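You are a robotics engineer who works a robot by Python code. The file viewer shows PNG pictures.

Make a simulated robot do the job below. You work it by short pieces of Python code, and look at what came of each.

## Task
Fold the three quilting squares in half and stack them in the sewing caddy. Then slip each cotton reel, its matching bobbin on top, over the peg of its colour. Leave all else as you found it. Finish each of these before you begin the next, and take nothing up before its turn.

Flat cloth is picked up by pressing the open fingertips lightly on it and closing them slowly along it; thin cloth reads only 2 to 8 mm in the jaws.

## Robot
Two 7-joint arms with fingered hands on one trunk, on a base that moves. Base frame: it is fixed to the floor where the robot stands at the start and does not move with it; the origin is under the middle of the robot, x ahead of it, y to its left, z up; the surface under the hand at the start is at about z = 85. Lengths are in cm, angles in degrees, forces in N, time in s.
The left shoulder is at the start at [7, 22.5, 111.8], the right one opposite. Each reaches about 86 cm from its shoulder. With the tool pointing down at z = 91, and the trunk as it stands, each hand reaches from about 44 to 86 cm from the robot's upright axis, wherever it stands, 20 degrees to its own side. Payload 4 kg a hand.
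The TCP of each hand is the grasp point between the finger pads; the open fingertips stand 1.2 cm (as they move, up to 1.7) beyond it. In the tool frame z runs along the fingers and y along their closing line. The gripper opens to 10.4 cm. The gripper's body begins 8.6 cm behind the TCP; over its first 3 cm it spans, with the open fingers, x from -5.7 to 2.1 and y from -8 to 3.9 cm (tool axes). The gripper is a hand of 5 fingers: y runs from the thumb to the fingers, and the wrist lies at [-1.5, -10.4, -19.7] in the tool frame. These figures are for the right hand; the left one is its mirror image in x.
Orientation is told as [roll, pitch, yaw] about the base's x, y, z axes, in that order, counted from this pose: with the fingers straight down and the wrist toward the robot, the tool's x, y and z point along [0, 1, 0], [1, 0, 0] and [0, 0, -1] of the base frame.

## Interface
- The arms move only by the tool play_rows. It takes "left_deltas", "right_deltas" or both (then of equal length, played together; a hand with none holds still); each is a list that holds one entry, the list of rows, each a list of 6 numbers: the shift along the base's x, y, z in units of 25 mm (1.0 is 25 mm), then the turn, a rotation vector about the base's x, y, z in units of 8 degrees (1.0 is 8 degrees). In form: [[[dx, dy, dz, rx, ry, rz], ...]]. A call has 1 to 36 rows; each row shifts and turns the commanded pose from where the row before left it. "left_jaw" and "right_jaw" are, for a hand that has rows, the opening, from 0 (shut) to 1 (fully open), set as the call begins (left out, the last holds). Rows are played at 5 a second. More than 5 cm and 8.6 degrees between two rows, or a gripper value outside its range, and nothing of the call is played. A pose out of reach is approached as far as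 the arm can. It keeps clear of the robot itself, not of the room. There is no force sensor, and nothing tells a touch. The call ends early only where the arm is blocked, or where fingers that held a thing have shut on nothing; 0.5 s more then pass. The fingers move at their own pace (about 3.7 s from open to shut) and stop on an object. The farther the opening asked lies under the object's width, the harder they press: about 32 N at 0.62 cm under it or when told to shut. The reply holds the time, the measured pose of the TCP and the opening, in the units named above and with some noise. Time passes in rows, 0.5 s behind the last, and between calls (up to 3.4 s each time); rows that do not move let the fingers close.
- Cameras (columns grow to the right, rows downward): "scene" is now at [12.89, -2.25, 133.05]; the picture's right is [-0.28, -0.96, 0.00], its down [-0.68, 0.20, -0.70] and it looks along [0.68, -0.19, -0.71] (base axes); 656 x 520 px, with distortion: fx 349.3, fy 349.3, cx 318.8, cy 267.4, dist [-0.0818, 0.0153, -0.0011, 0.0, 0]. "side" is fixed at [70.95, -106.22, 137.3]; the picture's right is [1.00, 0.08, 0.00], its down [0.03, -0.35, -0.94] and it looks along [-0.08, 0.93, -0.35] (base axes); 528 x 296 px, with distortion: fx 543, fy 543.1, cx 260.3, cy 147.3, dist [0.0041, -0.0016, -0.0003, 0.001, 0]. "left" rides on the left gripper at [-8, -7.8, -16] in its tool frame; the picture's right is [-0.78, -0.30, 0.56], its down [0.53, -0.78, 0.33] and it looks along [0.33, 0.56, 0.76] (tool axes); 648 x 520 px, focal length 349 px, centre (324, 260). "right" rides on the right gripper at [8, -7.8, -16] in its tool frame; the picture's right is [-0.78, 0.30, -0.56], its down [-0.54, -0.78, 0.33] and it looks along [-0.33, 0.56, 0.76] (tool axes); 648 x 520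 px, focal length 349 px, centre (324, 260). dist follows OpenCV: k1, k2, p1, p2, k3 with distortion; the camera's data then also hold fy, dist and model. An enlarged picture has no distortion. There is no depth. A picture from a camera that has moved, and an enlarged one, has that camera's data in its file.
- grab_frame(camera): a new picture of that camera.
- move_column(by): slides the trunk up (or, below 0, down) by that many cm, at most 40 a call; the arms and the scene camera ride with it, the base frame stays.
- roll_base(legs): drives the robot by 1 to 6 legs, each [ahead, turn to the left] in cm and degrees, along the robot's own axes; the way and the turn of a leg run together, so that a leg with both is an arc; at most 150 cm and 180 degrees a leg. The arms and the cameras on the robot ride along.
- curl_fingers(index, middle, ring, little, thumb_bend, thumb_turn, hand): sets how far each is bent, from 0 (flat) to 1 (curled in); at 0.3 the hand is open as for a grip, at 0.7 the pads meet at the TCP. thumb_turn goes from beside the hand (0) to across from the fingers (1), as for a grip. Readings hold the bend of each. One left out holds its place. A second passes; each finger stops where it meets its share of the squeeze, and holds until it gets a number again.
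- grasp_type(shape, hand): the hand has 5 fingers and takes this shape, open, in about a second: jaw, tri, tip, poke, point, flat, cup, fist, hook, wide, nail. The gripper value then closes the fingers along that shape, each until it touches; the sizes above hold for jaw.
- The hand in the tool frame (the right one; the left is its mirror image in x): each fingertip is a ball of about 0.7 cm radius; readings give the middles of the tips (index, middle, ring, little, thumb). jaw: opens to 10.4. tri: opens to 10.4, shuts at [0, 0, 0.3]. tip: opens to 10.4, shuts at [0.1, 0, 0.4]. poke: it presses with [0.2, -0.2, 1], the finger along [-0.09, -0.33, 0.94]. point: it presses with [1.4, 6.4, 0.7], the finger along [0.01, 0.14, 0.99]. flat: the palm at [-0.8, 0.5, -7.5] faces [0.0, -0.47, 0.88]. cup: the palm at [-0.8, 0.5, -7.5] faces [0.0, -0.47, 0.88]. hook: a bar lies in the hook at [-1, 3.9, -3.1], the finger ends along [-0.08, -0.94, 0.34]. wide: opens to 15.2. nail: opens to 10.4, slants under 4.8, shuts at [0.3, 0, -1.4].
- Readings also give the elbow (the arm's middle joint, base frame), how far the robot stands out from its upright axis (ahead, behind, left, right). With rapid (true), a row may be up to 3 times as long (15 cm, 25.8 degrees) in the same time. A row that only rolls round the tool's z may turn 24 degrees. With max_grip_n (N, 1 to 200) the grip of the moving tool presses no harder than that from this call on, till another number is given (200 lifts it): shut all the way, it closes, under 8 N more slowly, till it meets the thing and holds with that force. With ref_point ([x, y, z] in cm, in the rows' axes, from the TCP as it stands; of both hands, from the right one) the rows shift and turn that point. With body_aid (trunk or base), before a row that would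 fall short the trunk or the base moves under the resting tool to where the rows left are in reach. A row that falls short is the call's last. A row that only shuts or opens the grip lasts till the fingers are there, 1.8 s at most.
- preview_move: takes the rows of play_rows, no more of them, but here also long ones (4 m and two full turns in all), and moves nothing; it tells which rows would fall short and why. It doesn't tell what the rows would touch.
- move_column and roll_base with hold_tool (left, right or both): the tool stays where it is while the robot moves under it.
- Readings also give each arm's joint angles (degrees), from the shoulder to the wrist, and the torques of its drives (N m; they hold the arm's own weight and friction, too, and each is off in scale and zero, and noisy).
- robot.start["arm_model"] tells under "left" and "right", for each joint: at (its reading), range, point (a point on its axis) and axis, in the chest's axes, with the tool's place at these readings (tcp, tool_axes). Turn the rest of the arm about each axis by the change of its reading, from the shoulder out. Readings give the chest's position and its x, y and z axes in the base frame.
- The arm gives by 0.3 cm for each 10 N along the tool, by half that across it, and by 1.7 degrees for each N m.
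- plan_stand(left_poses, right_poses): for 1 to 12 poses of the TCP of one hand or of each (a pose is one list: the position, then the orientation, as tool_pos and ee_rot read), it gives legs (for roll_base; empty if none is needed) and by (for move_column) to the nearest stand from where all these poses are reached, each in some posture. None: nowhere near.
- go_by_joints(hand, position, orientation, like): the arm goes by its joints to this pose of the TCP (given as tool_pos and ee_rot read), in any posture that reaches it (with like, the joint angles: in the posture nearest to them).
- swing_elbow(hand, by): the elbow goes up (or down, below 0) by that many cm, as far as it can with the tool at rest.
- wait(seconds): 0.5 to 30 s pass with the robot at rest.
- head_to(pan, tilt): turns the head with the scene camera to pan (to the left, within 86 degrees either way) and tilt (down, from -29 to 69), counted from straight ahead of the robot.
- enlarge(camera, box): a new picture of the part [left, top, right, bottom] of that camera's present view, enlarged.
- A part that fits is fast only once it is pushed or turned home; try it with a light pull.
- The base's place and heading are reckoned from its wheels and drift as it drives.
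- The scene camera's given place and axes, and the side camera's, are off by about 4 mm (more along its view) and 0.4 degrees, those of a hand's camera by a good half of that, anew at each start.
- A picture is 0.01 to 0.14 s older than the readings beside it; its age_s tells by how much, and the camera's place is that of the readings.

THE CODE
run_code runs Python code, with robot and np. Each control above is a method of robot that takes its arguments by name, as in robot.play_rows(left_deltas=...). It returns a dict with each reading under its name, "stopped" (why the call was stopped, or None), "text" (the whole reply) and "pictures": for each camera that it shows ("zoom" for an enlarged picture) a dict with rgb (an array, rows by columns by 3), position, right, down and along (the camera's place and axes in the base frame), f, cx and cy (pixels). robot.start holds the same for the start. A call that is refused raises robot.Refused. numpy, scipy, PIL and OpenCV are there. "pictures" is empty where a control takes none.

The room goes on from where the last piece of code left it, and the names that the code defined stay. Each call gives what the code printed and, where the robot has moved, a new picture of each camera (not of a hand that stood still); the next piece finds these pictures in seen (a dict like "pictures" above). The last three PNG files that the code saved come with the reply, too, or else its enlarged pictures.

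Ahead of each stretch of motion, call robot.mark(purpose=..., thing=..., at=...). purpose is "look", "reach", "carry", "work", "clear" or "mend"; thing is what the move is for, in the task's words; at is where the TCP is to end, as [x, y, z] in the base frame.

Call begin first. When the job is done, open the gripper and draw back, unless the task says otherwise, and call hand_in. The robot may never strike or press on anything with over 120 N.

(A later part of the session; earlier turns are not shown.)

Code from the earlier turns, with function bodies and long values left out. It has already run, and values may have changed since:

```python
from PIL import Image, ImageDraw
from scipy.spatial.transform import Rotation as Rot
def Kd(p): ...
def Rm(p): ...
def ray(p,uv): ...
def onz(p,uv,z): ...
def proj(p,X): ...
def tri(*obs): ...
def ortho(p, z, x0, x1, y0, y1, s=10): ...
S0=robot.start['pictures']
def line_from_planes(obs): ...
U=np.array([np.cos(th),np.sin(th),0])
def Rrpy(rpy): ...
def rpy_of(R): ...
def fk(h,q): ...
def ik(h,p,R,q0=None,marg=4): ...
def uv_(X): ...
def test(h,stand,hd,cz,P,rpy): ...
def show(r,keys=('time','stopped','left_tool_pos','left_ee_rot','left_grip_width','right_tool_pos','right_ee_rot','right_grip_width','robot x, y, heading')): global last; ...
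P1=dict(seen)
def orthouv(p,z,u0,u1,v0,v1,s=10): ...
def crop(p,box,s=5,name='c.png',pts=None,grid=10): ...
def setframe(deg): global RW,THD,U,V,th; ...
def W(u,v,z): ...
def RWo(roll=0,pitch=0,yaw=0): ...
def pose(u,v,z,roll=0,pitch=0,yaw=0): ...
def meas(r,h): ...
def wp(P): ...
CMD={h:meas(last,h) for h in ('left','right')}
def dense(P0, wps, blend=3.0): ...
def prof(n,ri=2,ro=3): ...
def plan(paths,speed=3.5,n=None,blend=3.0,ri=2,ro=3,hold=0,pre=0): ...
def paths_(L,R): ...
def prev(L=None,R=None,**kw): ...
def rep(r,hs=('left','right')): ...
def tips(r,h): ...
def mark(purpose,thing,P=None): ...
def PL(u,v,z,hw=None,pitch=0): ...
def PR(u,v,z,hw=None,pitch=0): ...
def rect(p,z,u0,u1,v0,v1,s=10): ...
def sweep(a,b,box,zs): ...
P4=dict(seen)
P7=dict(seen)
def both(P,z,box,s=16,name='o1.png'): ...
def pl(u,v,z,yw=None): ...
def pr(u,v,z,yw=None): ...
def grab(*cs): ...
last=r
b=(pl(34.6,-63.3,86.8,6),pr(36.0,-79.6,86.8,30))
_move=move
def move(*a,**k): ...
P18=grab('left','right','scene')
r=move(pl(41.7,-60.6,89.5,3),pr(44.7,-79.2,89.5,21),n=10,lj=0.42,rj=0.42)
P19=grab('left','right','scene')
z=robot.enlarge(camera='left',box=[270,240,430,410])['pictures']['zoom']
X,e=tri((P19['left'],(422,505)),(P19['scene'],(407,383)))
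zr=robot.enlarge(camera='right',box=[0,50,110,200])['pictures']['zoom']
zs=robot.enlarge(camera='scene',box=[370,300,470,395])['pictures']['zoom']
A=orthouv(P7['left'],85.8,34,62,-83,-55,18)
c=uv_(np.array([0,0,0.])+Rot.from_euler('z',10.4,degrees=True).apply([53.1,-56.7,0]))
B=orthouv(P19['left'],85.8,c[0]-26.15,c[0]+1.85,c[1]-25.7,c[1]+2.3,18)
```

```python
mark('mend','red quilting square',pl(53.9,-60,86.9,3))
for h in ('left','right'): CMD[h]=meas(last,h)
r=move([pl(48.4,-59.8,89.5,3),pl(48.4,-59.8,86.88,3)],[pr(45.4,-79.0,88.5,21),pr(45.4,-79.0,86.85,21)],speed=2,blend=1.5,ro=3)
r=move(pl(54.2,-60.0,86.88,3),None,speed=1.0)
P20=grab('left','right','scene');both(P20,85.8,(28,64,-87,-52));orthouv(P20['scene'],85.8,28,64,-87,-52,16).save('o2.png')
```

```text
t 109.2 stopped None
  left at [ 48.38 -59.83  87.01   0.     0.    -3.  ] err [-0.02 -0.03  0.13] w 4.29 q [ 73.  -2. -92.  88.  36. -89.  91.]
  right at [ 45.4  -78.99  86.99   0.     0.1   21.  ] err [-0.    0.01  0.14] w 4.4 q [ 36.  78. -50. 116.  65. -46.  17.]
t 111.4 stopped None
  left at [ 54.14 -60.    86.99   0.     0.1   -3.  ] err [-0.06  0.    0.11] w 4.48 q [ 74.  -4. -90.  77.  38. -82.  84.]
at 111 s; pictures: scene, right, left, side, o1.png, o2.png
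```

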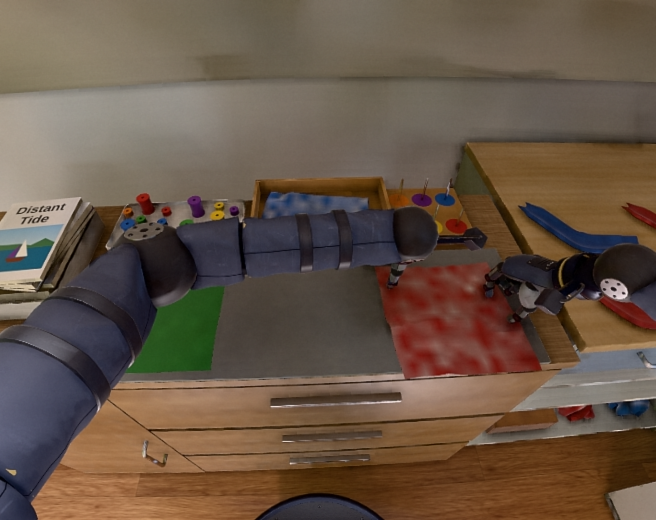

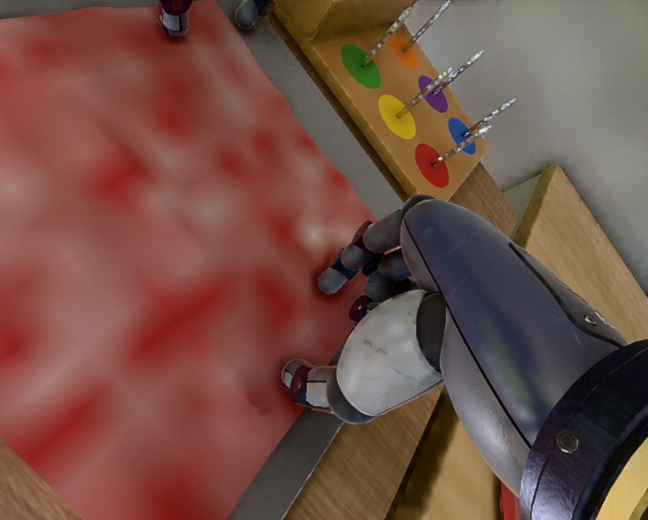

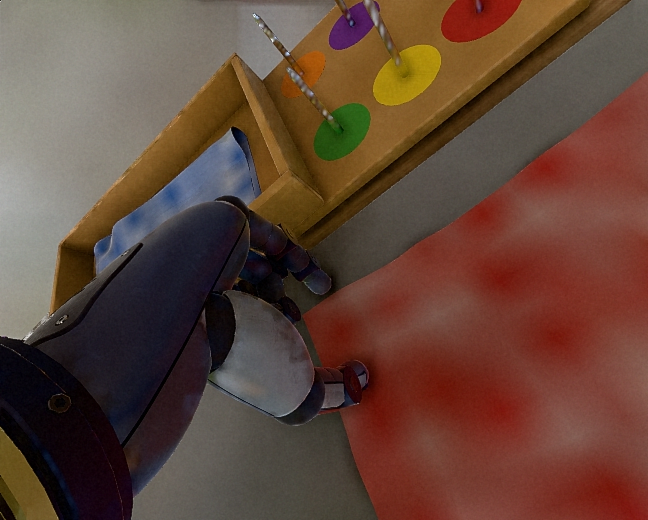

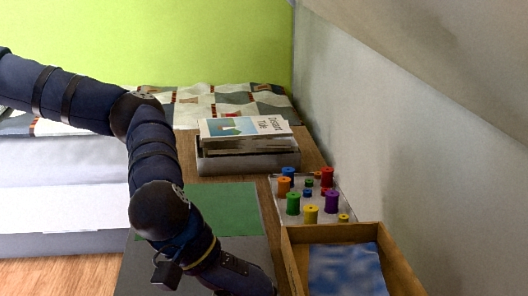

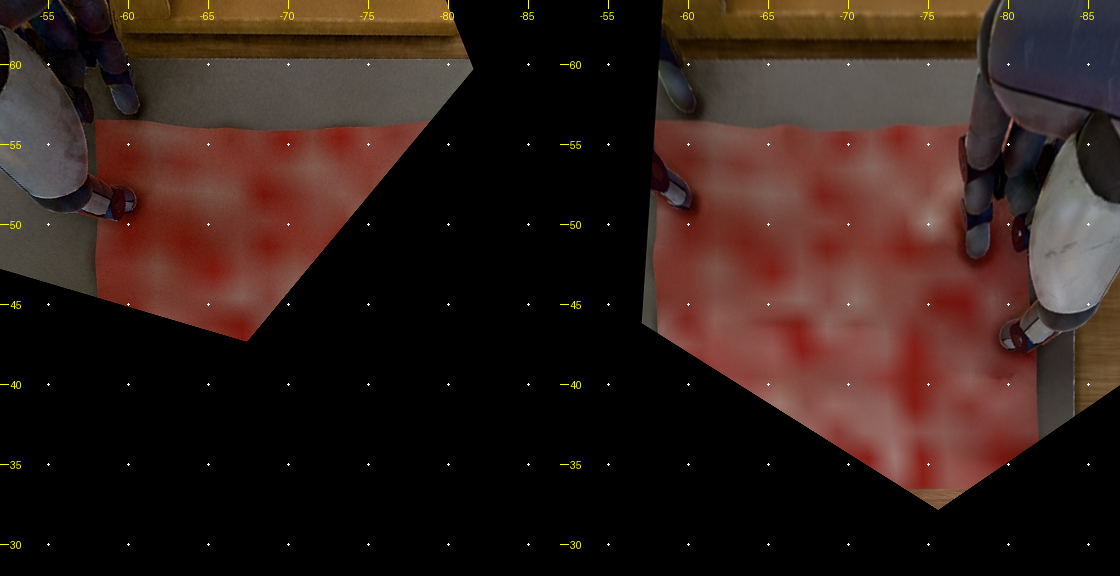

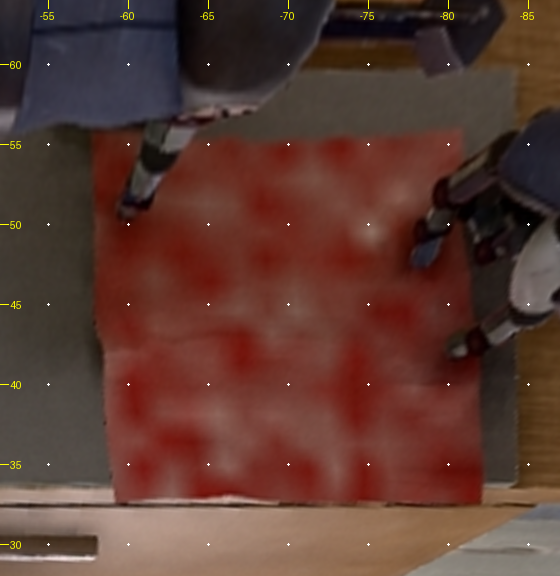

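```python
mark('reach','red quilting square',pl(45.1,-60.2,86.85,5))
r=move([pl(54.0,-60,89,3),pl(45.1,-60.2,89,5),pl(45.1,-60.2,86.82,5)],None,speed=2.5,blend=1.2,ro=3)
mark('work','red quilting square',pr(45.4,-79,99.5))
r=move(pl(45.1,-60.2,86.82,5),pr(45.4,-79.0,86.82,21),n=1,hold=9,lj=0,rj=0,grip=20)
for h in ('left','right'): print(r[h+'_fingertips'],r[h+'_bend'])
P21=grab('left','right','scene');both(P21,85.8,(28,64,-87,-52));orthouv(P21['scene'],85.8,28,64,-87,-52,16).save('o2.png')
```

```text
t 113.4 stopped None
  left at [ 45.03 -60.24  86.96  -0.3   -0.1   -4.9 ] err [-0.07 -0.04  0.14] w 4.54 q [ 72.  -3. -93.  94.  35. -92.  94.]
t 116.7 stopped stopped in row 1 (right hand): the held thing left the tool; the commanded pose is now the measured one
  left at [ 44.98 -60.24  86.89  -0.3   -0.1   -4.9 ] err [-0.12 -0.04  0.07] w 0.54 q [ 72.  -3. -93.  94.  35. -92.  94.]
  right at [ 45.35 -78.99  86.89   0.     0.1   21.  ] err [-0.05  0.01  0.07] w 0.0 q [ 35.  78. -50. 116.  65. -46.  17.]
time: 116.7
left_tool_pos: [55.12, -51.13, 86.89]
left_ee_rot: [-0.3, -0.1, 5.5]
left_grip_width: 0.54
left_shape: tip
left_bend: [0.71, 0.95, 0.98, 0.99, 0.7, 1.0]
left_fingertips: [[-0.56, 0.72, 0.22], [1.0, -0.37, -5.11], [2.46, -0.68, -6.05], [3.55, -0.8, -6.57], [0.35, 0.62, -0.01]]
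left_joint angles: [72.1, -2.6, -92.8, 94.0, 35.1, -92.1, 94.3]
left_joint torques: [14.79, -2.77, 6.31, 0.72, -0.74, -0.25, 0.06]
left_elbow: [42.3, -19.6, 107.5]
right_tool_pos: [58.86, -69.51, 86.89]
right_ee_rot: [0.0, 0.1, 31.4]
right_grip_width: 0.0
right_shape: tip
right_bend: [0.74, 0.97, 0.98, 0.99, 0.63, 1.0]
right_fingertips: [[0.42, -0.73, -0.04], [-0.83, -0.33, -5.32], [-2.44, -0.58, -6.05], [-3.64, -0.71, -6.57], [-0.46, -1.25, 0.12]]
right_joint angles: [35.4, 78.1, -50.4, 116.2, 64.7, -45.8, 16.8]
right_joint torques: [5.32, 12.16, 7.58, 1.57, -0.3, 0.97, -0.12]
right_elbow: [27.2, -95.8, 111.7]
left joints allow a turn about the tool's z of: [160.0, -50.0]
right joints allow a turn about the tool's z of: [140.0, -190.0]
trunk travel left (down, up): [-67.2, 26.8]
robot x, y, heading: [7.13, -43.53, 7.7]
stands out: [53.0, 27.0, 31.0, 62.0]
chest position: [6.94, -43.67, 117.71]
chest axes: [[0.9904, 0.1379, 0.0004], [-0.1379, 0.9904, 0.0001], [-0.0004, -0.0002, 1.0]]
head pan, tilt: [-0.1, 49.9]
stopped in row 1 (right hand): the held thing left the tool; the commanded pose is now the measured one
[[-0.56, 0.72, 0.22], [1.0, -0.37, -5.11], [2.46, -0.68, -6.05], [3.55, -0.8, -6.57], [0.35, 0.62, -0.01]] [0.71, 0.95, 0.98, 0.99, 0.7, 1.0]
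[[0.42, -0.73, -0.04], [-0.83, -0.33, -5.32], [-2.44, -0.58, -6.05], [-3.64, -0.71, -6.57], [-0.46, -1.25, 0.12]] [0.74, 0.97, 0.98, 0.99, 0.63, 1.0]
at 117 s; pictures: scene, right, left, side, o1.png, o2.png
```

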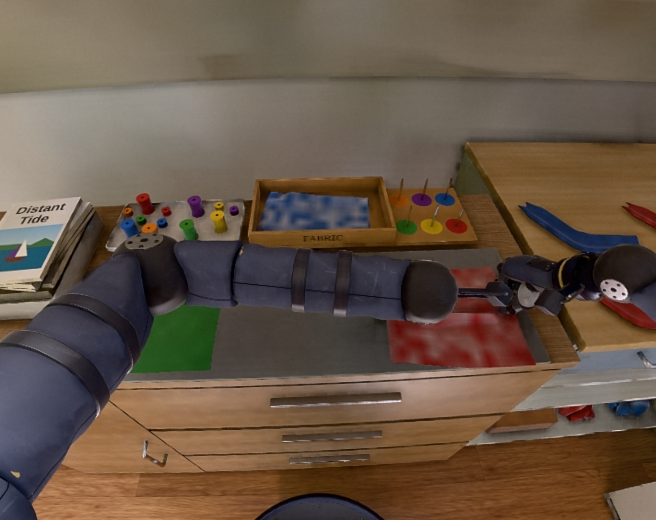

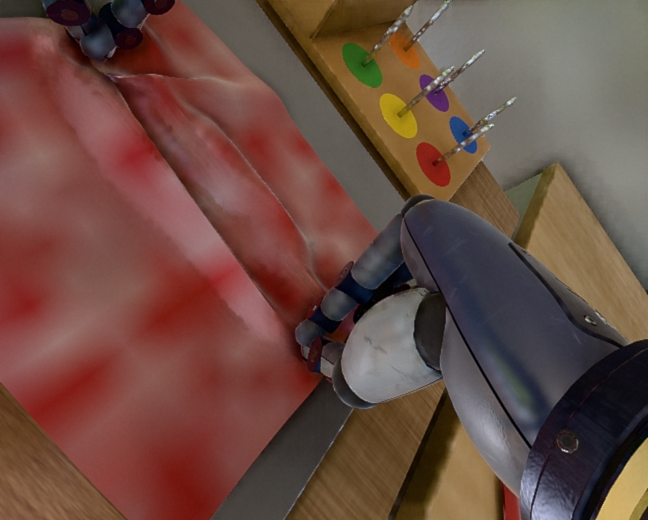

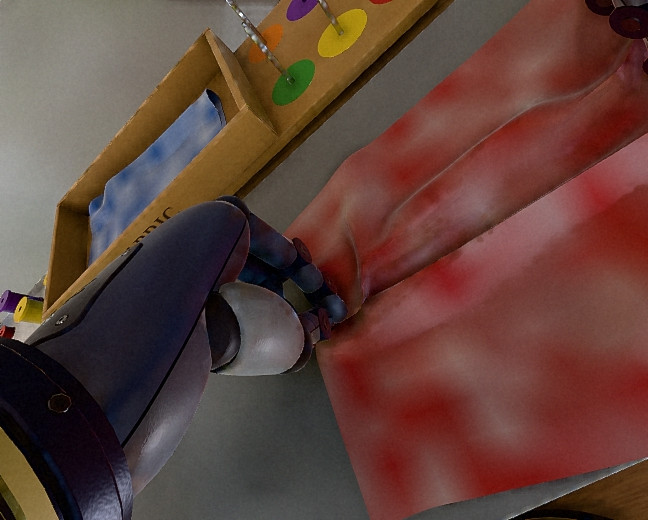

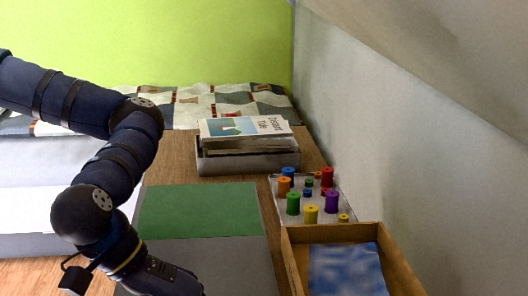

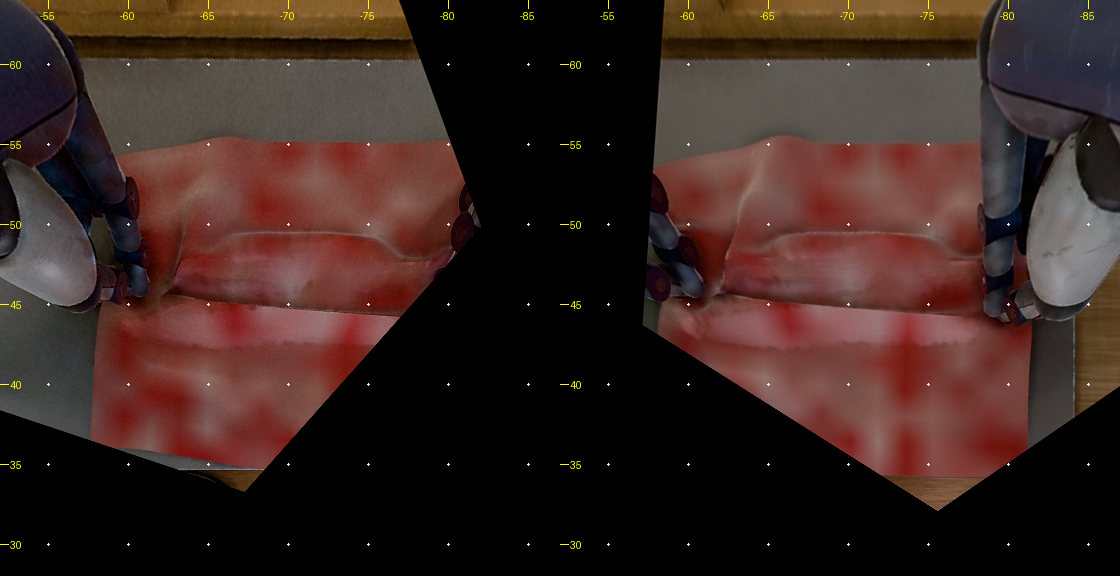

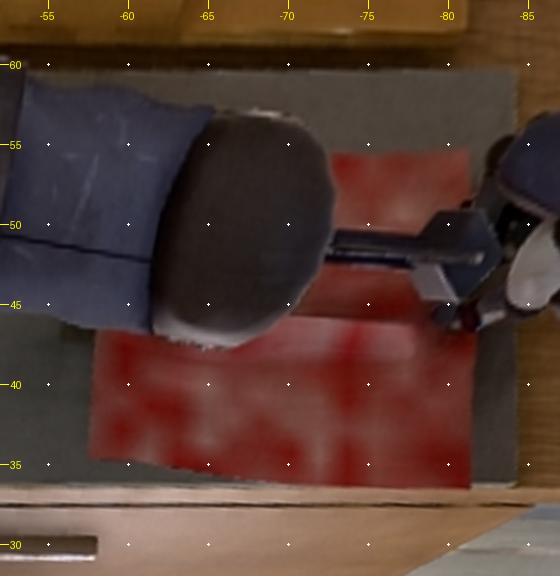

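```python
r=move(pl(45.0,-60.2,90.3,5),pr(45.35,-79.0,90.3,21),n=5,ri=3,ro=1)
for h in ('left','right'): print(r[h+'_fingertips'],r[h+'_bend'])
P22=grab('left','right','scene');both(P22,85.8,(28,64,-87,-52));orthouv(P22['scene'],85.8,28,64,-87,-52,16).save('o2.png')
```

```text
t 119.2 stopped stopped in row 5 (left hand): the held thing left the tool; the commanded pose is now the measured one
  left at [ 45.05 -60.22  90.3   -0.3    0.    -4.9 ] err [ 0.05 -0.02  0.  ] w 0.0 q [ 75.  -3. -89.  96.  38. -95.  93.]
  right at [ 45.4  -79.04  90.25   0.     0.    21.  ] err [ 0.05 -0.04 -0.05] w 0.24 q [ 38.  80. -48. 118.  69. -50.  16.]
time: 119.2
left_tool_pos: [55.18, -51.1, 90.3]
left_ee_rot: [-0.3, 0.0, 5.5]
left_grip_width: 0.0
left_shape: tip
left_bend: [0.72, 0.93, 0.95, 0.96, 0.7, 1.0]
left_fingertips: [[-0.25, 0.12, 0.19], [0.88, -0.47, -4.78], [2.48, -0.67, -5.59], [3.63, -0.78, -6.21], [0.73, -0.03, 0.14]]
left_joint angles: [74.6, -2.6, -89.4, 95.8, 37.7, -95.4, 92.9]
left_joint torques: [15.5, -2.85, 6.8, 0.85, -0.75, -0.11, 0.07]
left_elbow: [42.7, -19.5, 109.0]
right_tool_pos: [58.92, -69.55, 90.25]
right_ee_rot: [0.0, 0.0, 31.4]
right_grip_width: 0.24
right_shape: tip
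right_bend: [0.75, 0.98, 1.0, 1.0, 0.68, 1.0]
right_fingertips: [[0.37, -0.78, -0.09], [-0.91, -0.24, -5.47], [-2.52, -0.46, -6.3], [-3.63, -0.72, -6.76], [-0.71, -0.51, 0.0]]
right_joint angles: [38.3, 79.7, -48.1, 118.1, 68.8, -49.7, 16.0]
right_joint torques: [6.01, 10.73, 8.52, 2.33, -0.08, 0.97, -0.13]
right_elbow: [27.0, -96.1, 112.8]
left joints allow a turn about the tool's z of: [170.0, -60.0]
right joints allow a turn about the tool's z of: [140.0, -190.0]
trunk travel left (down, up): [-67.2, 26.8]
robot x, y, heading: [7.13, -43.53, 7.7]
stands out: [53.0, 27.0, 31.0, 62.0]
chest position: [7.0, -43.68, 117.72]
chest axes: [[0.9905, 0.1379, -0.0001], [-0.1379, 0.9905, 0.0003], [0.0002, -0.0002, 1.0]]
head pan, tilt: [-0.1, 49.9]
stopped in row 5 (left hand): the held thing left the tool; the commanded pose is now the measured one
[[-0.25, 0.12, 0.19], [0.88, -0.47, -4.78], [2.48, -0.67, -5.59], [3.63, -0.78, -6.21], [0.73, -0.03, 0.14]] [0.72, 0.93, 0.95, 0.96, 0.7, 1.0]
[[0.37, -0.78, -0.09], [-0.91, -0.24, -5.47], [-2.52, -0.46, -6.3], [-3.63, -0.72, -6.76], [-0.71, -0.51, 0.0]] [0.75, 0.98, 1.0, 1.0, 0.68, 1.0]
at 119 s; pictures: scene, right, left, side, o1.png, o2.png
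```

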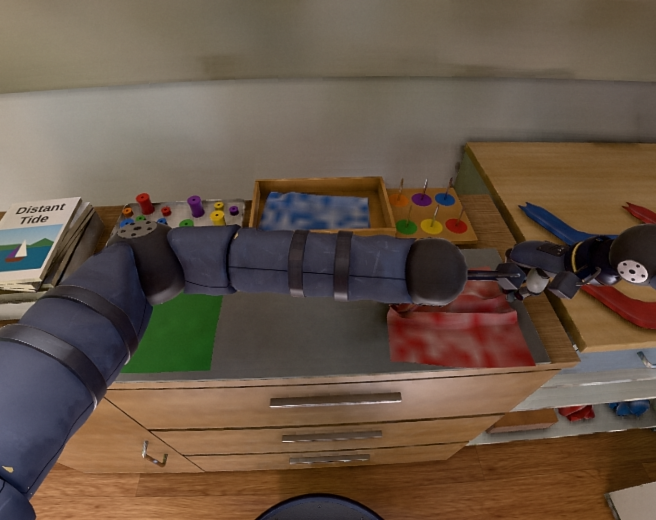

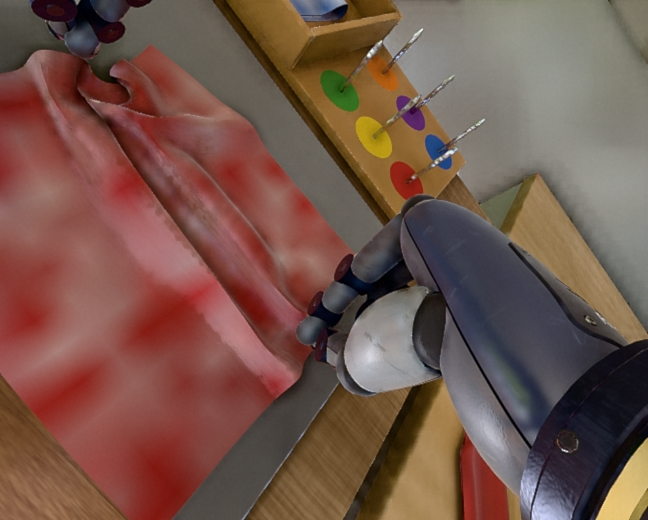

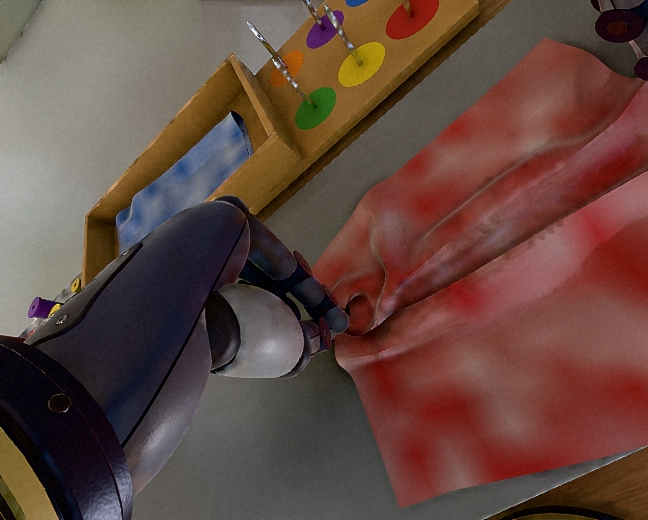

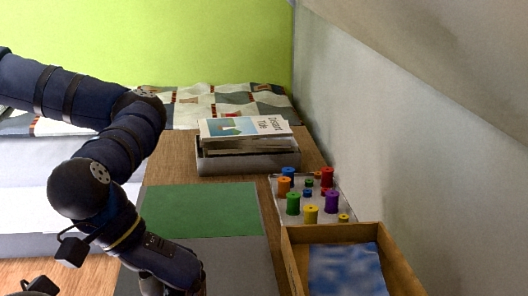

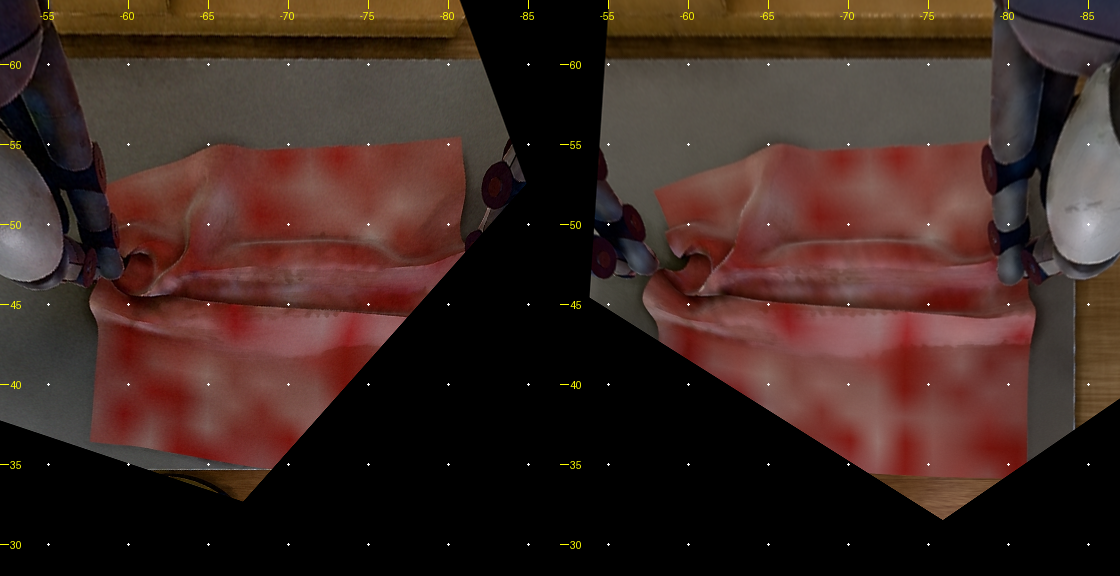

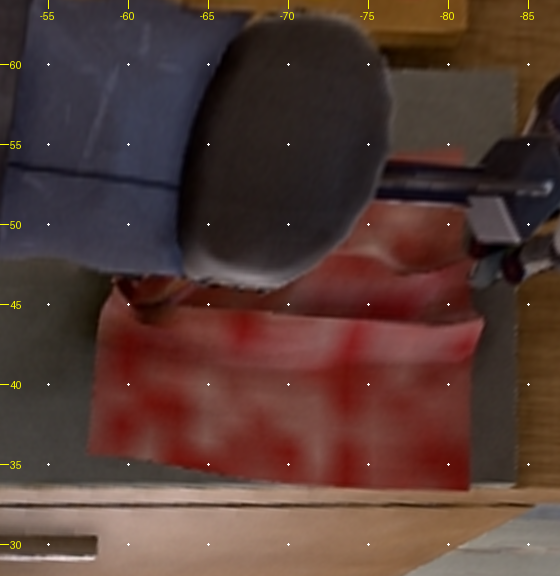

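```python
X,d,s=line_from_planes([(P1['scene'],(250,82),(500,77)),(P4['left'],(155,1),(2,216)),(P1['left'],(296,2),(2,314)),(P1['right'],(474,5),(640,205)),(S0['side'],(296,4),(527,146))])
print(uv_(X),uv_(d),s)
for p,px in [(P1['scene'],(380,78)),(P4['left'],(80,105)),(P1['left'],(150,155)),(P1['right'],(560,108)),(S0['side'],(410,74))]:
    o,v=ray(p,px);print(uv_(o),[ (u,round((o+v*(u-o@U)/(v@U))[2],1)) for u in (90,100,110)])
```

```text
[105.4    2.19 103.09] [-0.03  1.    0.01] [2.22 0.28 0.02]
[ 11.78 -44.76 138.29] [(90, np.float64(108.2)), (100, np.float64(104.4)), (110, np.float64(100.5))]
[ 38.8  -39.79 115.6 ] [(90, np.float64(106.1)), (100, np.float64(104.3)), (110, np.float64(102.4))]
[ 43.9  -34.68 128.07] [(90, np.float64(109.7)), (100, np.float64(105.7)), (110, np.float64(101.7))]
[ 39.11 -55.73 118.33] [(90, np.float64(106.9)), (100, np.float64(104.7)), (110, np.float64(102.4))]
[  50.61 -117.28  137.3 ] [(90, np.float64(113.1)), (100, np.float64(107.0)), (110, np.float64(100.9))]
at 119 s; pictures: none, as the robot has not moved
```

```python
mark('reach','red quilting square',pr(38.4,-78.8,86.8,9))
for h in ('left','right'): r=robot.grasp_type(shape='tri',hand=h)
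last=r
for h in ('left','right'): CMD[h]=meas(last,h)
r=move([pl(39.4,-60.3,90.3,14),pl(39.4,-60.3,88.5,14)],[pr(38.4,-78.8,90.3,10),pr(38.4,-78.8,88.5,10)],n=9,blend=1.2,lj=0.5,rj=0.5)
r=move(pl(39.4,-60.3,86.83,14),pr(38.4,-78.8,86.83,10),n=3,ri=0,ro=2)
print(tips(r,'left'),tips(r,'right'))
P23=grab('left','right','scene');both(P23,85.8,(28,64,-87,-52))
```

```text
t 123.4 stopped None
  left at [ 39.45 -60.31  88.54   0.1   -0.2  -14.1 ] err [ 0.05 -0.01  0.04] w 5.16 q [ 73.  -2. -93. 105.  35. -95.  93.]
  right at [ 38.35 -78.82  88.54  -0.     0.2   10.  ] err [-0.05 -0.02  0.04] w 5.16 q [ 30.  92. -52. 133.  49. -44.  46.]
t 124.5 stopped None
  left at [ 39.38 -60.26  86.98   0.1   -0.5  -14.  ] err [-0.02  0.04  0.15] w 5.16 q [ 71.  -2. -95. 104.  33. -94.  94.]
  right at [ 38.44 -78.77  87.02  -0.1   -0.1   10.  ] err [0.04 0.03 0.19] w 5.16 q [ 29.  90. -54. 132.  45. -42.  48.]
[[ 42.41 -61.98  86.55]
 [ 42.83 -60.15  86.63]
 [ 39.25 -57.65  92.45]
 [ 39.41 -56.56  93.21]
 [ 36.05 -59.44  86.62]] [[ 41.56 -77.32  86.61]
 [ 41.73 -79.17  86.62]
 [ 38.16 -81.36  92.57]
 [ 38.27 -82.57  93.16]
 [ 35.03 -79.33  86.71]]
at 124 s; pictures: scene, right, left, side, o1.png
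```

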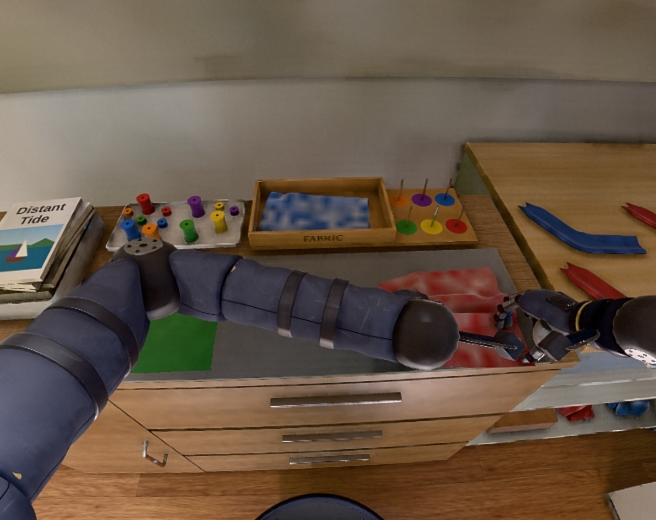

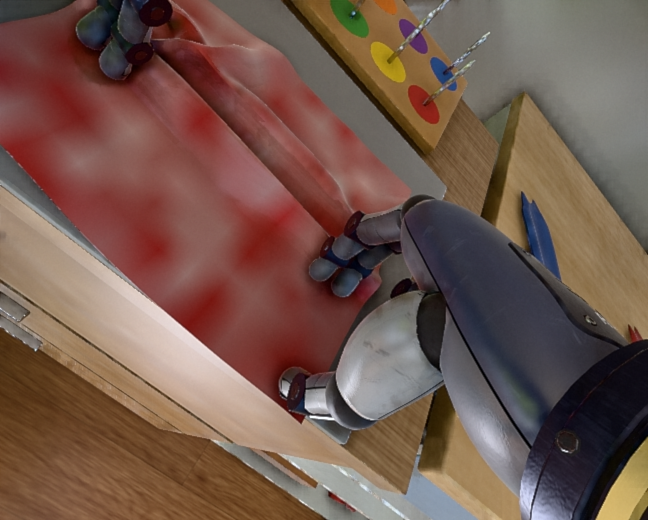

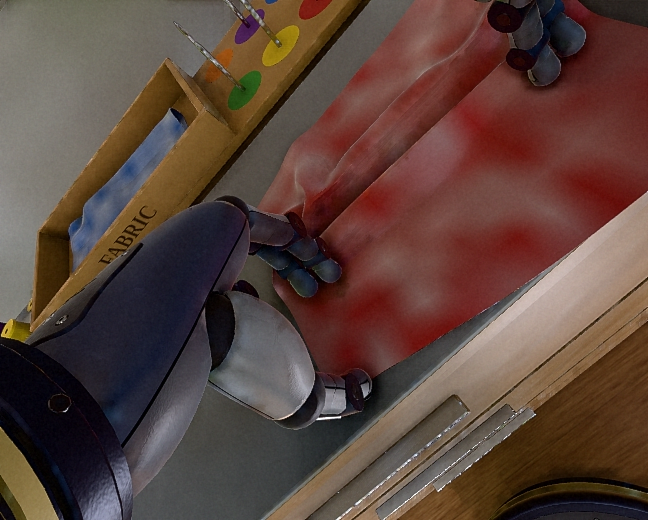

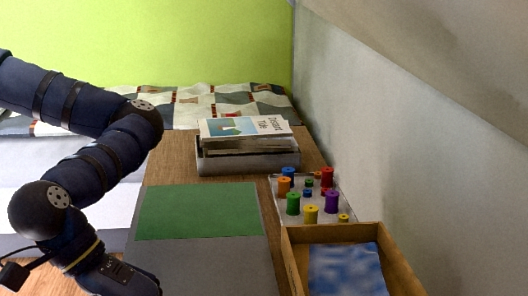

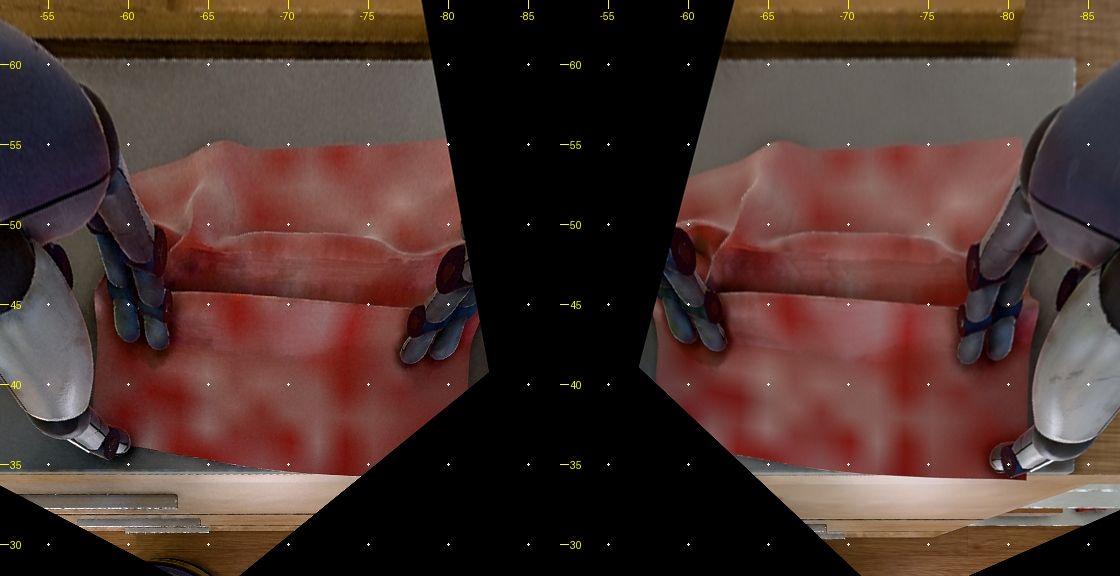

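```python
mark('work','red quilting square',pr(42,-78.8,92,10))
r=move(pl(39.4,-60.3,86.86,14),pr(38.4,-78.8,86.86,10),n=1,hold=9,lj=0,rj=0,grip=15)
for h in ('left','right'): print(r[h+'_fingertips'],r[h+'_bend'])
r=move([pl(39.5,-60.3,89.5,14),pl(41,-60.3,92,14)],[pr(38.5,-78.8,89.5,10),pr(40.5,-78.8,92,10)],speed=1.2,ri=3,ro=1)
for h in ('left','right'): print(r[h+'_fingertips'],r[h+'_bend'])
```

```text
t 129.4 stopped None
  left at [ 39.31 -60.31  87.05  -0.    -0.2  -14.1 ] err [-0.09 -0.01  0.19] w 0.16 q [ 71.  -2. -95. 104.  34. -94.  94.]
  right at [ 38.41 -78.78  87.03   0.     0.    10.  ] err [0.01 0.02 0.17] w 0.38 q [ 29.  90. -54. 132.  45. -42.  48.]
[[-0.82, 0.78, 0.43], [0.89, 0.91, 0.32], [2.46, -0.48, -6.42], [3.7, -0.46, -6.99], [-0.01, -0.37, 0.18]] [0.7, 0.7, 1.0, 1.0, 0.7, 1.0]
[[1.18, -0.06, 0.33], [-0.93, 1.21, 0.24], [-2.43, -0.47, -6.46], [-3.75, -0.51, -7.03], [-0.21, -0.4, 0.05]] [0.71, 0.68, 1.0, 1.0, 0.68, 1.0]
t 131.3 stopped None
  left at [ 41.04 -60.32  92.02   0.1   -0.2  -14.1 ] err [ 0.04 -0.02  0.02] w 0.11 q [ 76.  -2. -89. 104.  39. -96.  90.]
  right at [ 40.47 -78.81  91.99  -0.     0.2   10.  ] err [-0.03 -0.01 -0.01] w 0.19 q [ 34.  90. -47. 131.  59. -50.  40.]
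[[-0.81, 0.57, 0.35], [0.92, 0.83, 0.25], [2.46, -0.48, -6.42], [3.7, -0.46, -6.99], [-0.06, 0.05, 0.06]] [0.7, 0.7, 1.0, 1.0, 0.72, 1.0]
[[1.09, -0.19, 0.33], [-0.93, 1.21, 0.24], [-2.43, -0.47, -6.46], [-3.75, -0.51, -7.03], [-0.33, -0.25, 0.03]] [0.71, 0.67, 1.0, 1.0, 0.71, 1.0]
at 131 s; pictures: scene, right, left, side
```

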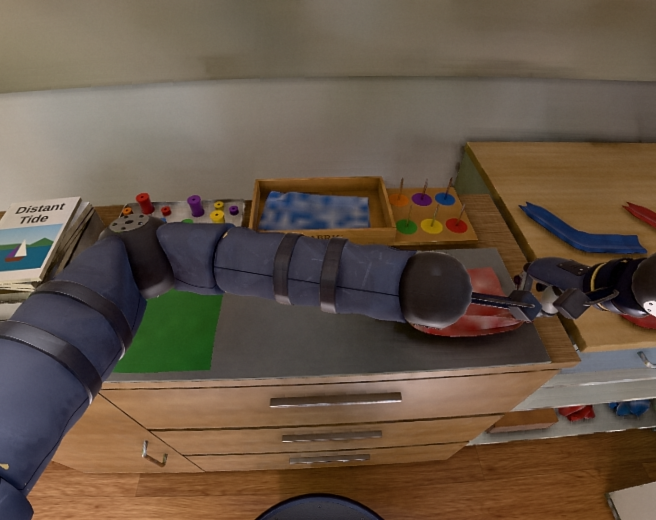

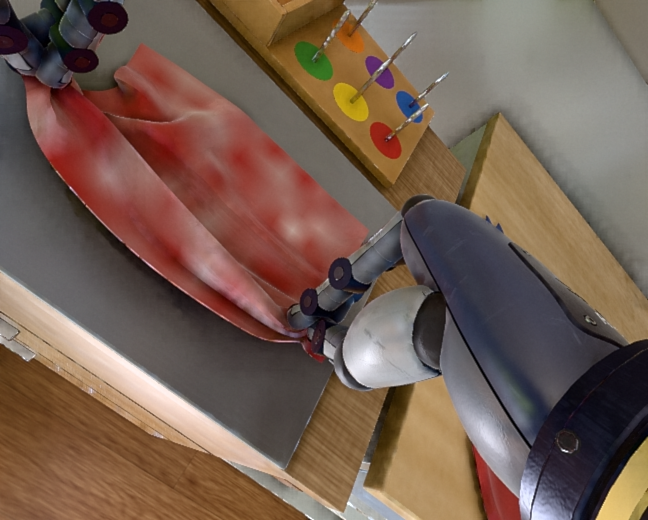

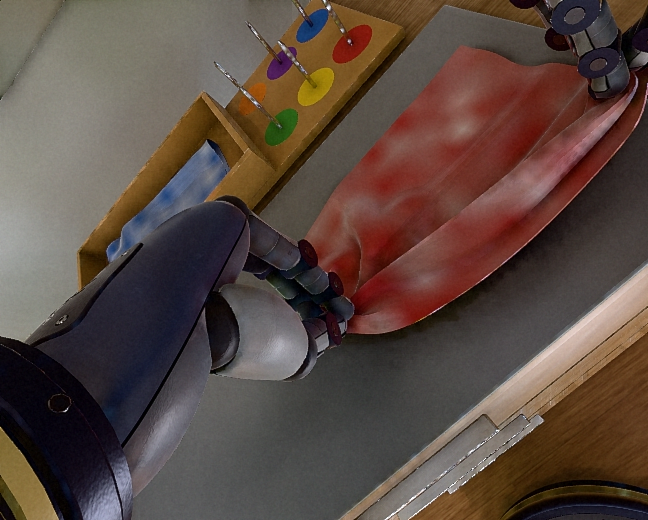

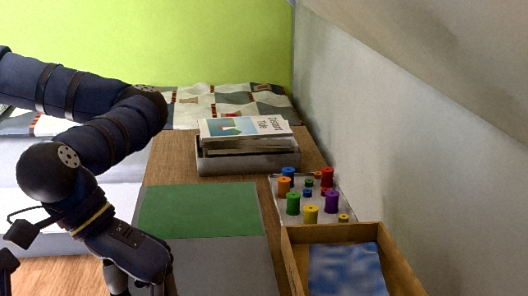

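```python
HW=9.7;YW=12
mark('carry','red quilting square',PR(57,-48,112))
path=[(46,-69.3,101),(50,-67,110),(54,-55,112),(56,-48,112)]
L=[PL(*p) for p in path];R=[PR(*p) for p in path]
rr=robot.preview_move(**{h+'_deltas':[v] for h,v in plan(paths_(L,R),speed=2.0,blend=5)[0].items()});print(rr['text'][:300])
if rr['text'].startswith('every row'):
    r=move(L,R,speed=2.0,blend=5,ro=4)
    for h in ('left','right'): print(r[h+'_fingertips'],r[h+'_bend'])
```

```text
every row is in reach
left fingertips at the last pose, as now bent (base frame): [[62.6, -28.3, 111.7], [62.8, -26.6, 111.8], [61.6, -25.0, 118.5], [61.6, -23.8, 119.0], [62.0, -27.5, 111.9]]
right fingertips at the last pose, as now bent (base frame): [[64.9, -45.7, 111.7], [66.9, -47.0, 111.8], [
t 136.4 stopped None
  left at [ 55.98 -38.31 111.96   0.1    0.1  -12.  ] err [-0.02 -0.01 -0.04] w 0.11 q [ 92.  31. -68. 102.  65. -93.  55.]
  right at [ 55.98 -57.67 111.96   0.1   -0.1   12.  ] err [-0.02  0.03 -0.04] w 0.19 q [ 80.  30. -51. 101.  58. -99.  42.]
[[-0.81, 0.57, 0.35], [0.92, 0.83, 0.25], [2.46, -0.48, -6.42], [3.7, -0.46, -6.99], [-0.06, 0.05, 0.06]] [0.7, 0.7, 1.0, 1.0, 0.72, 1.0]
[[1.16, -0.08, 0.24], [-0.93, 1.21, 0.24], [-2.43, -0.47, -6.46], [-3.75, -0.51, -7.03], [-0.33, -0.25, 0.03]] [0.71, 0.67, 1.0, 1.0, 0.71, 1.0]
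at 136 s; pictures: scene, right, left, side
```

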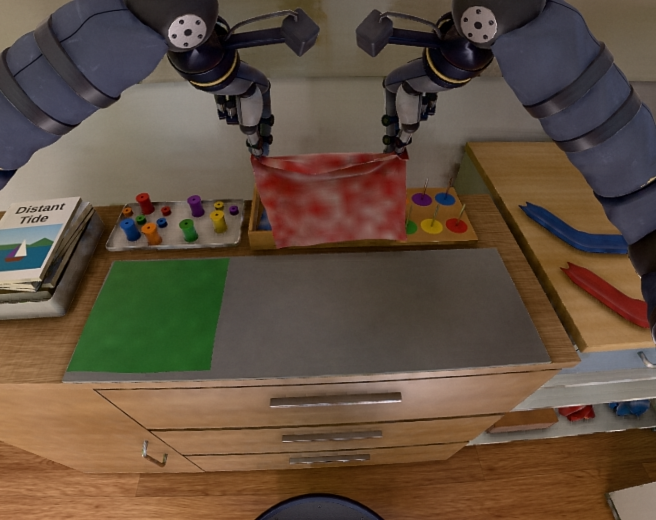

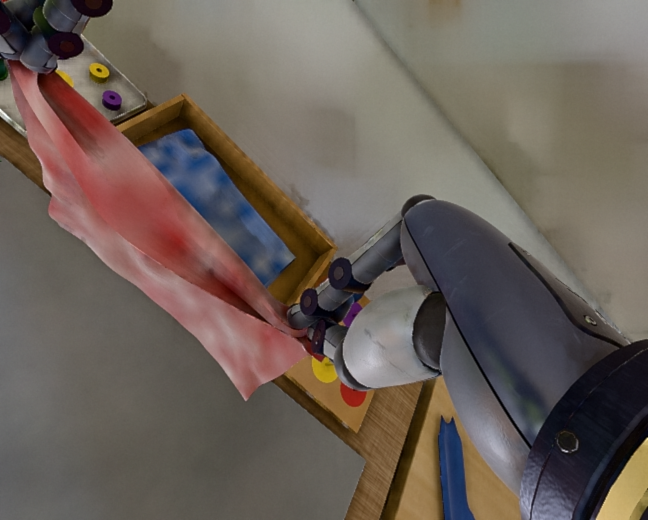

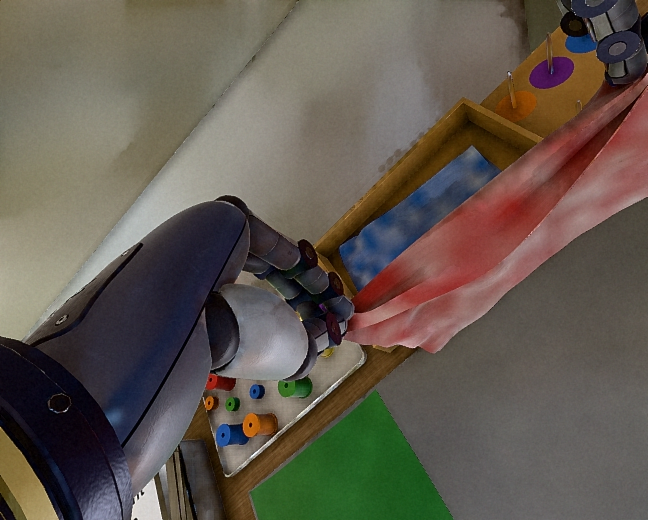

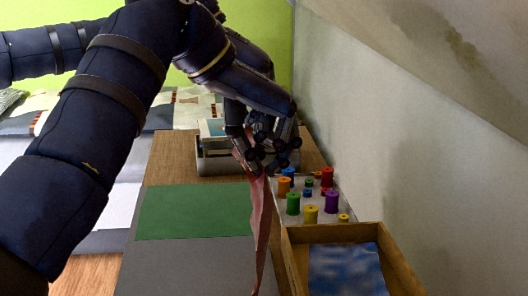

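```python
P24=dict(seen)
for n,k in [('BL',[(P24['left'],(436,353)),(P24['scene'],(276,247)),(P24['right'],(49,213))]),('BR',[(P24['right'],(246,401)),(P24['scene'],(406,239))])]:
    X,e=tri(*k);print(n,uv_(X),e)
z=robot.enlarge(camera='scene',box=[230,120,430,260])
z=robot.enlarge(camera='right',box=[230,260,380,410])
z=robot.enlarge(camera='side',box=[190,110,350,296])
```

```text
BL [ 57.37 -38.34  90.92] [0.15, 0.54, 0.68]
BR [ 54.95 -62.39  94.  ] [0.07, 0.07]
at 137 s; pictures: 164_zoom.png, 165_zoom.png, 166_zoom.png
```

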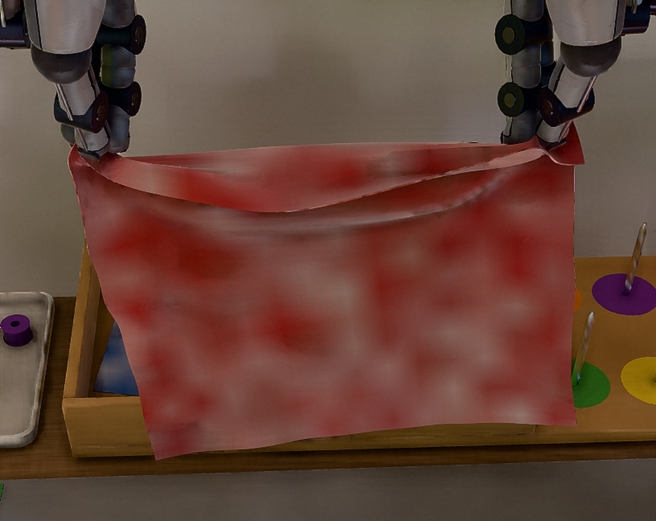

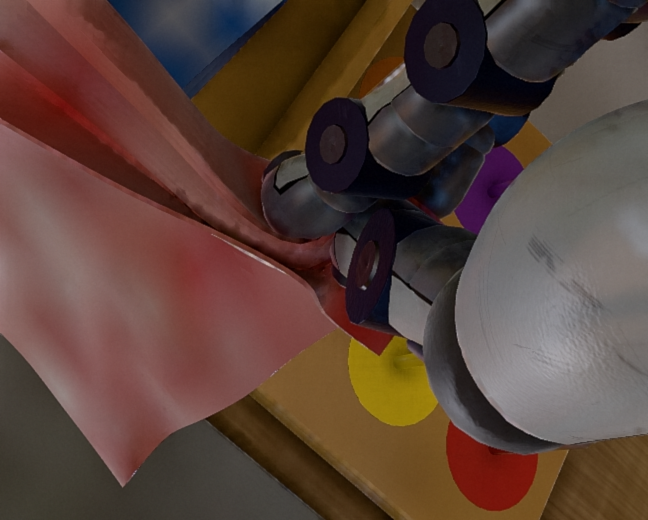

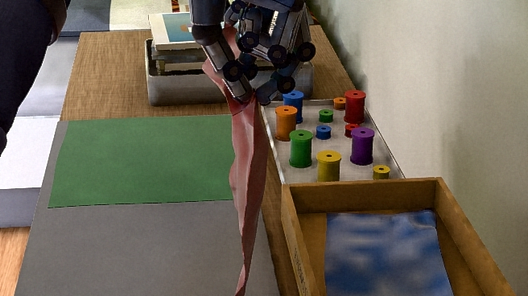

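```python
HW=9.55
mark('work','red quilting square',PR(72,-48,89))
r=move([PL(60,-48,112.6),PL(65.3,-48,112.6),PL(65.3,-48,109.3)],[PR(60,-48,109.5),PR(65.8,-48,109.5),PR(65.8,-48,106.2)],speed=1.3,blend=2,ro=3)
P25=grab('left','right','scene','side')
z=robot.enlarge(camera='scene',box=[230,110,430,260])
z=robot.enlarge(camera='side',box=[240,130,420,296])
```

```text
t 139.8 stopped None
  left at [ 65.35 -38.39 109.34   0.2   -0.2  -12.1 ] err [0.05 0.06 0.04] w 0.11 q [ 91.  25. -70.  81.  61. -83.  43.]
  right at [ 65.74 -57.51 106.13   0.1   -0.1   12.  ] err [-0.06  0.04 -0.07] w 0.19 q [ 78.  24. -56.  80.  53. -85.  30.]
at 140 s; pictures: scene, right, left, side, 172_zoom.png, 173_zoom.png
```

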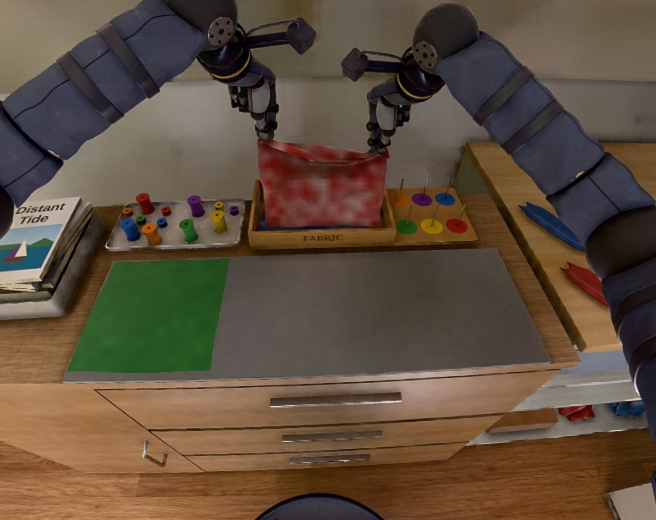

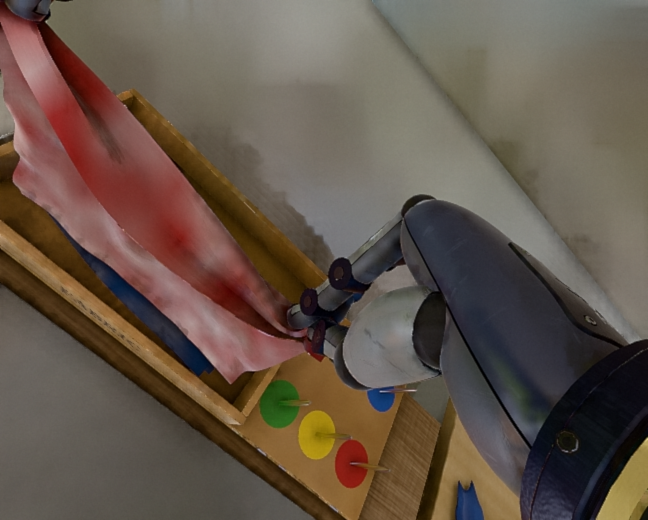

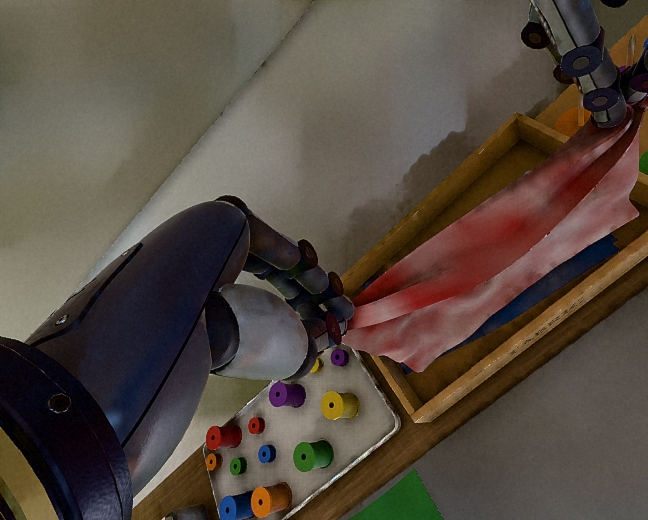

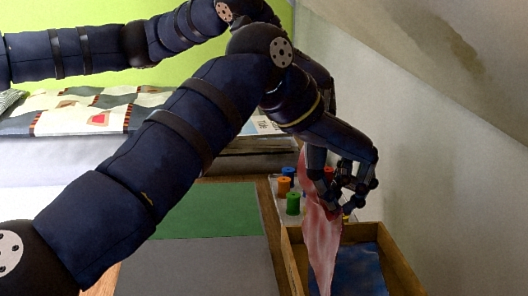

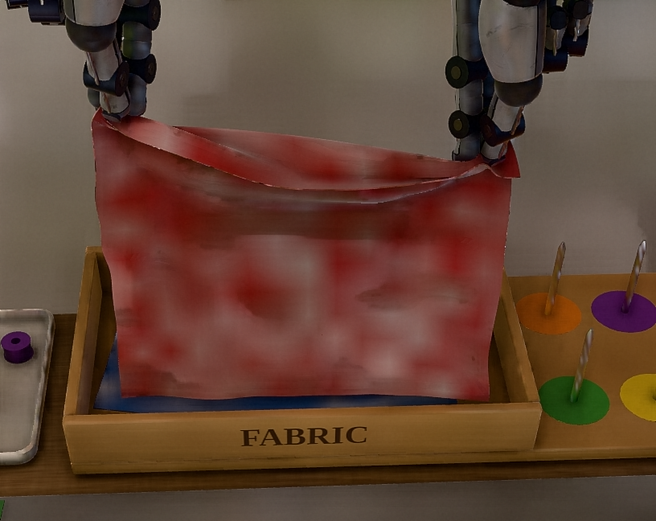

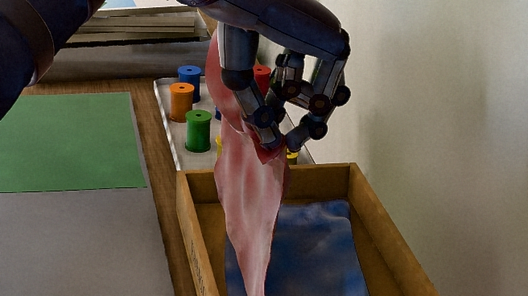

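```python
for n,k in [('BL',[(P25['left'],(419,373)),(P25['right'],(13,180))]),('BR',[(P25['right'],(230,384)),(P25['left'],(639,214))])]:
    X,e=tri(*k);print(n,uv_(X),e)
```

```text
BL [ 65.55 -36.64  91.56] [0.12, 0.12]
BR [ 64.79 -59.84  89.03] [0.01, 0.01]
at 140 s; pictures: none, as the robot has not moved
```

```python
r=move([PL(65.4,-48,106.9),PL(75.8,-48,96.6)],[PR(65.9,-48,104.0),PR(75.8,-48,93.9)],speed=1.3,blend=1.5,ro=3)
P26=grab('left','right','scene','side')
Image.fromarray(np.vstack([orthouv(P26['right'],87,58,84,-66,-30,20),orthouv(P26['left'],87,58,84,-66,-30,20)])).save('o1.png')
z=robot.enlarge(camera='side',box=[260,150,440,296])['pictures']['zoom'];Image.fromarray(z['rgb']).save('o2.png')
```

```text
t 144.3 stopped None
  left at [ 75.84 -38.49  96.64   0.2   -0.1  -12.2 ] err [ 0.04 -0.04  0.04] w 0.11 q [ 82.  12. -74.  47.  59. -62.  27.]
  right at [ 75.78 -57.58  93.87   0.1   -0.1   12.  ] err [-0.02 -0.03 -0.03] w 0.19 q [ 75.   9. -57.  42.  50. -62.  13.]
at 144 s; pictures: scene, right, left, side, o1.png, o2.png
```

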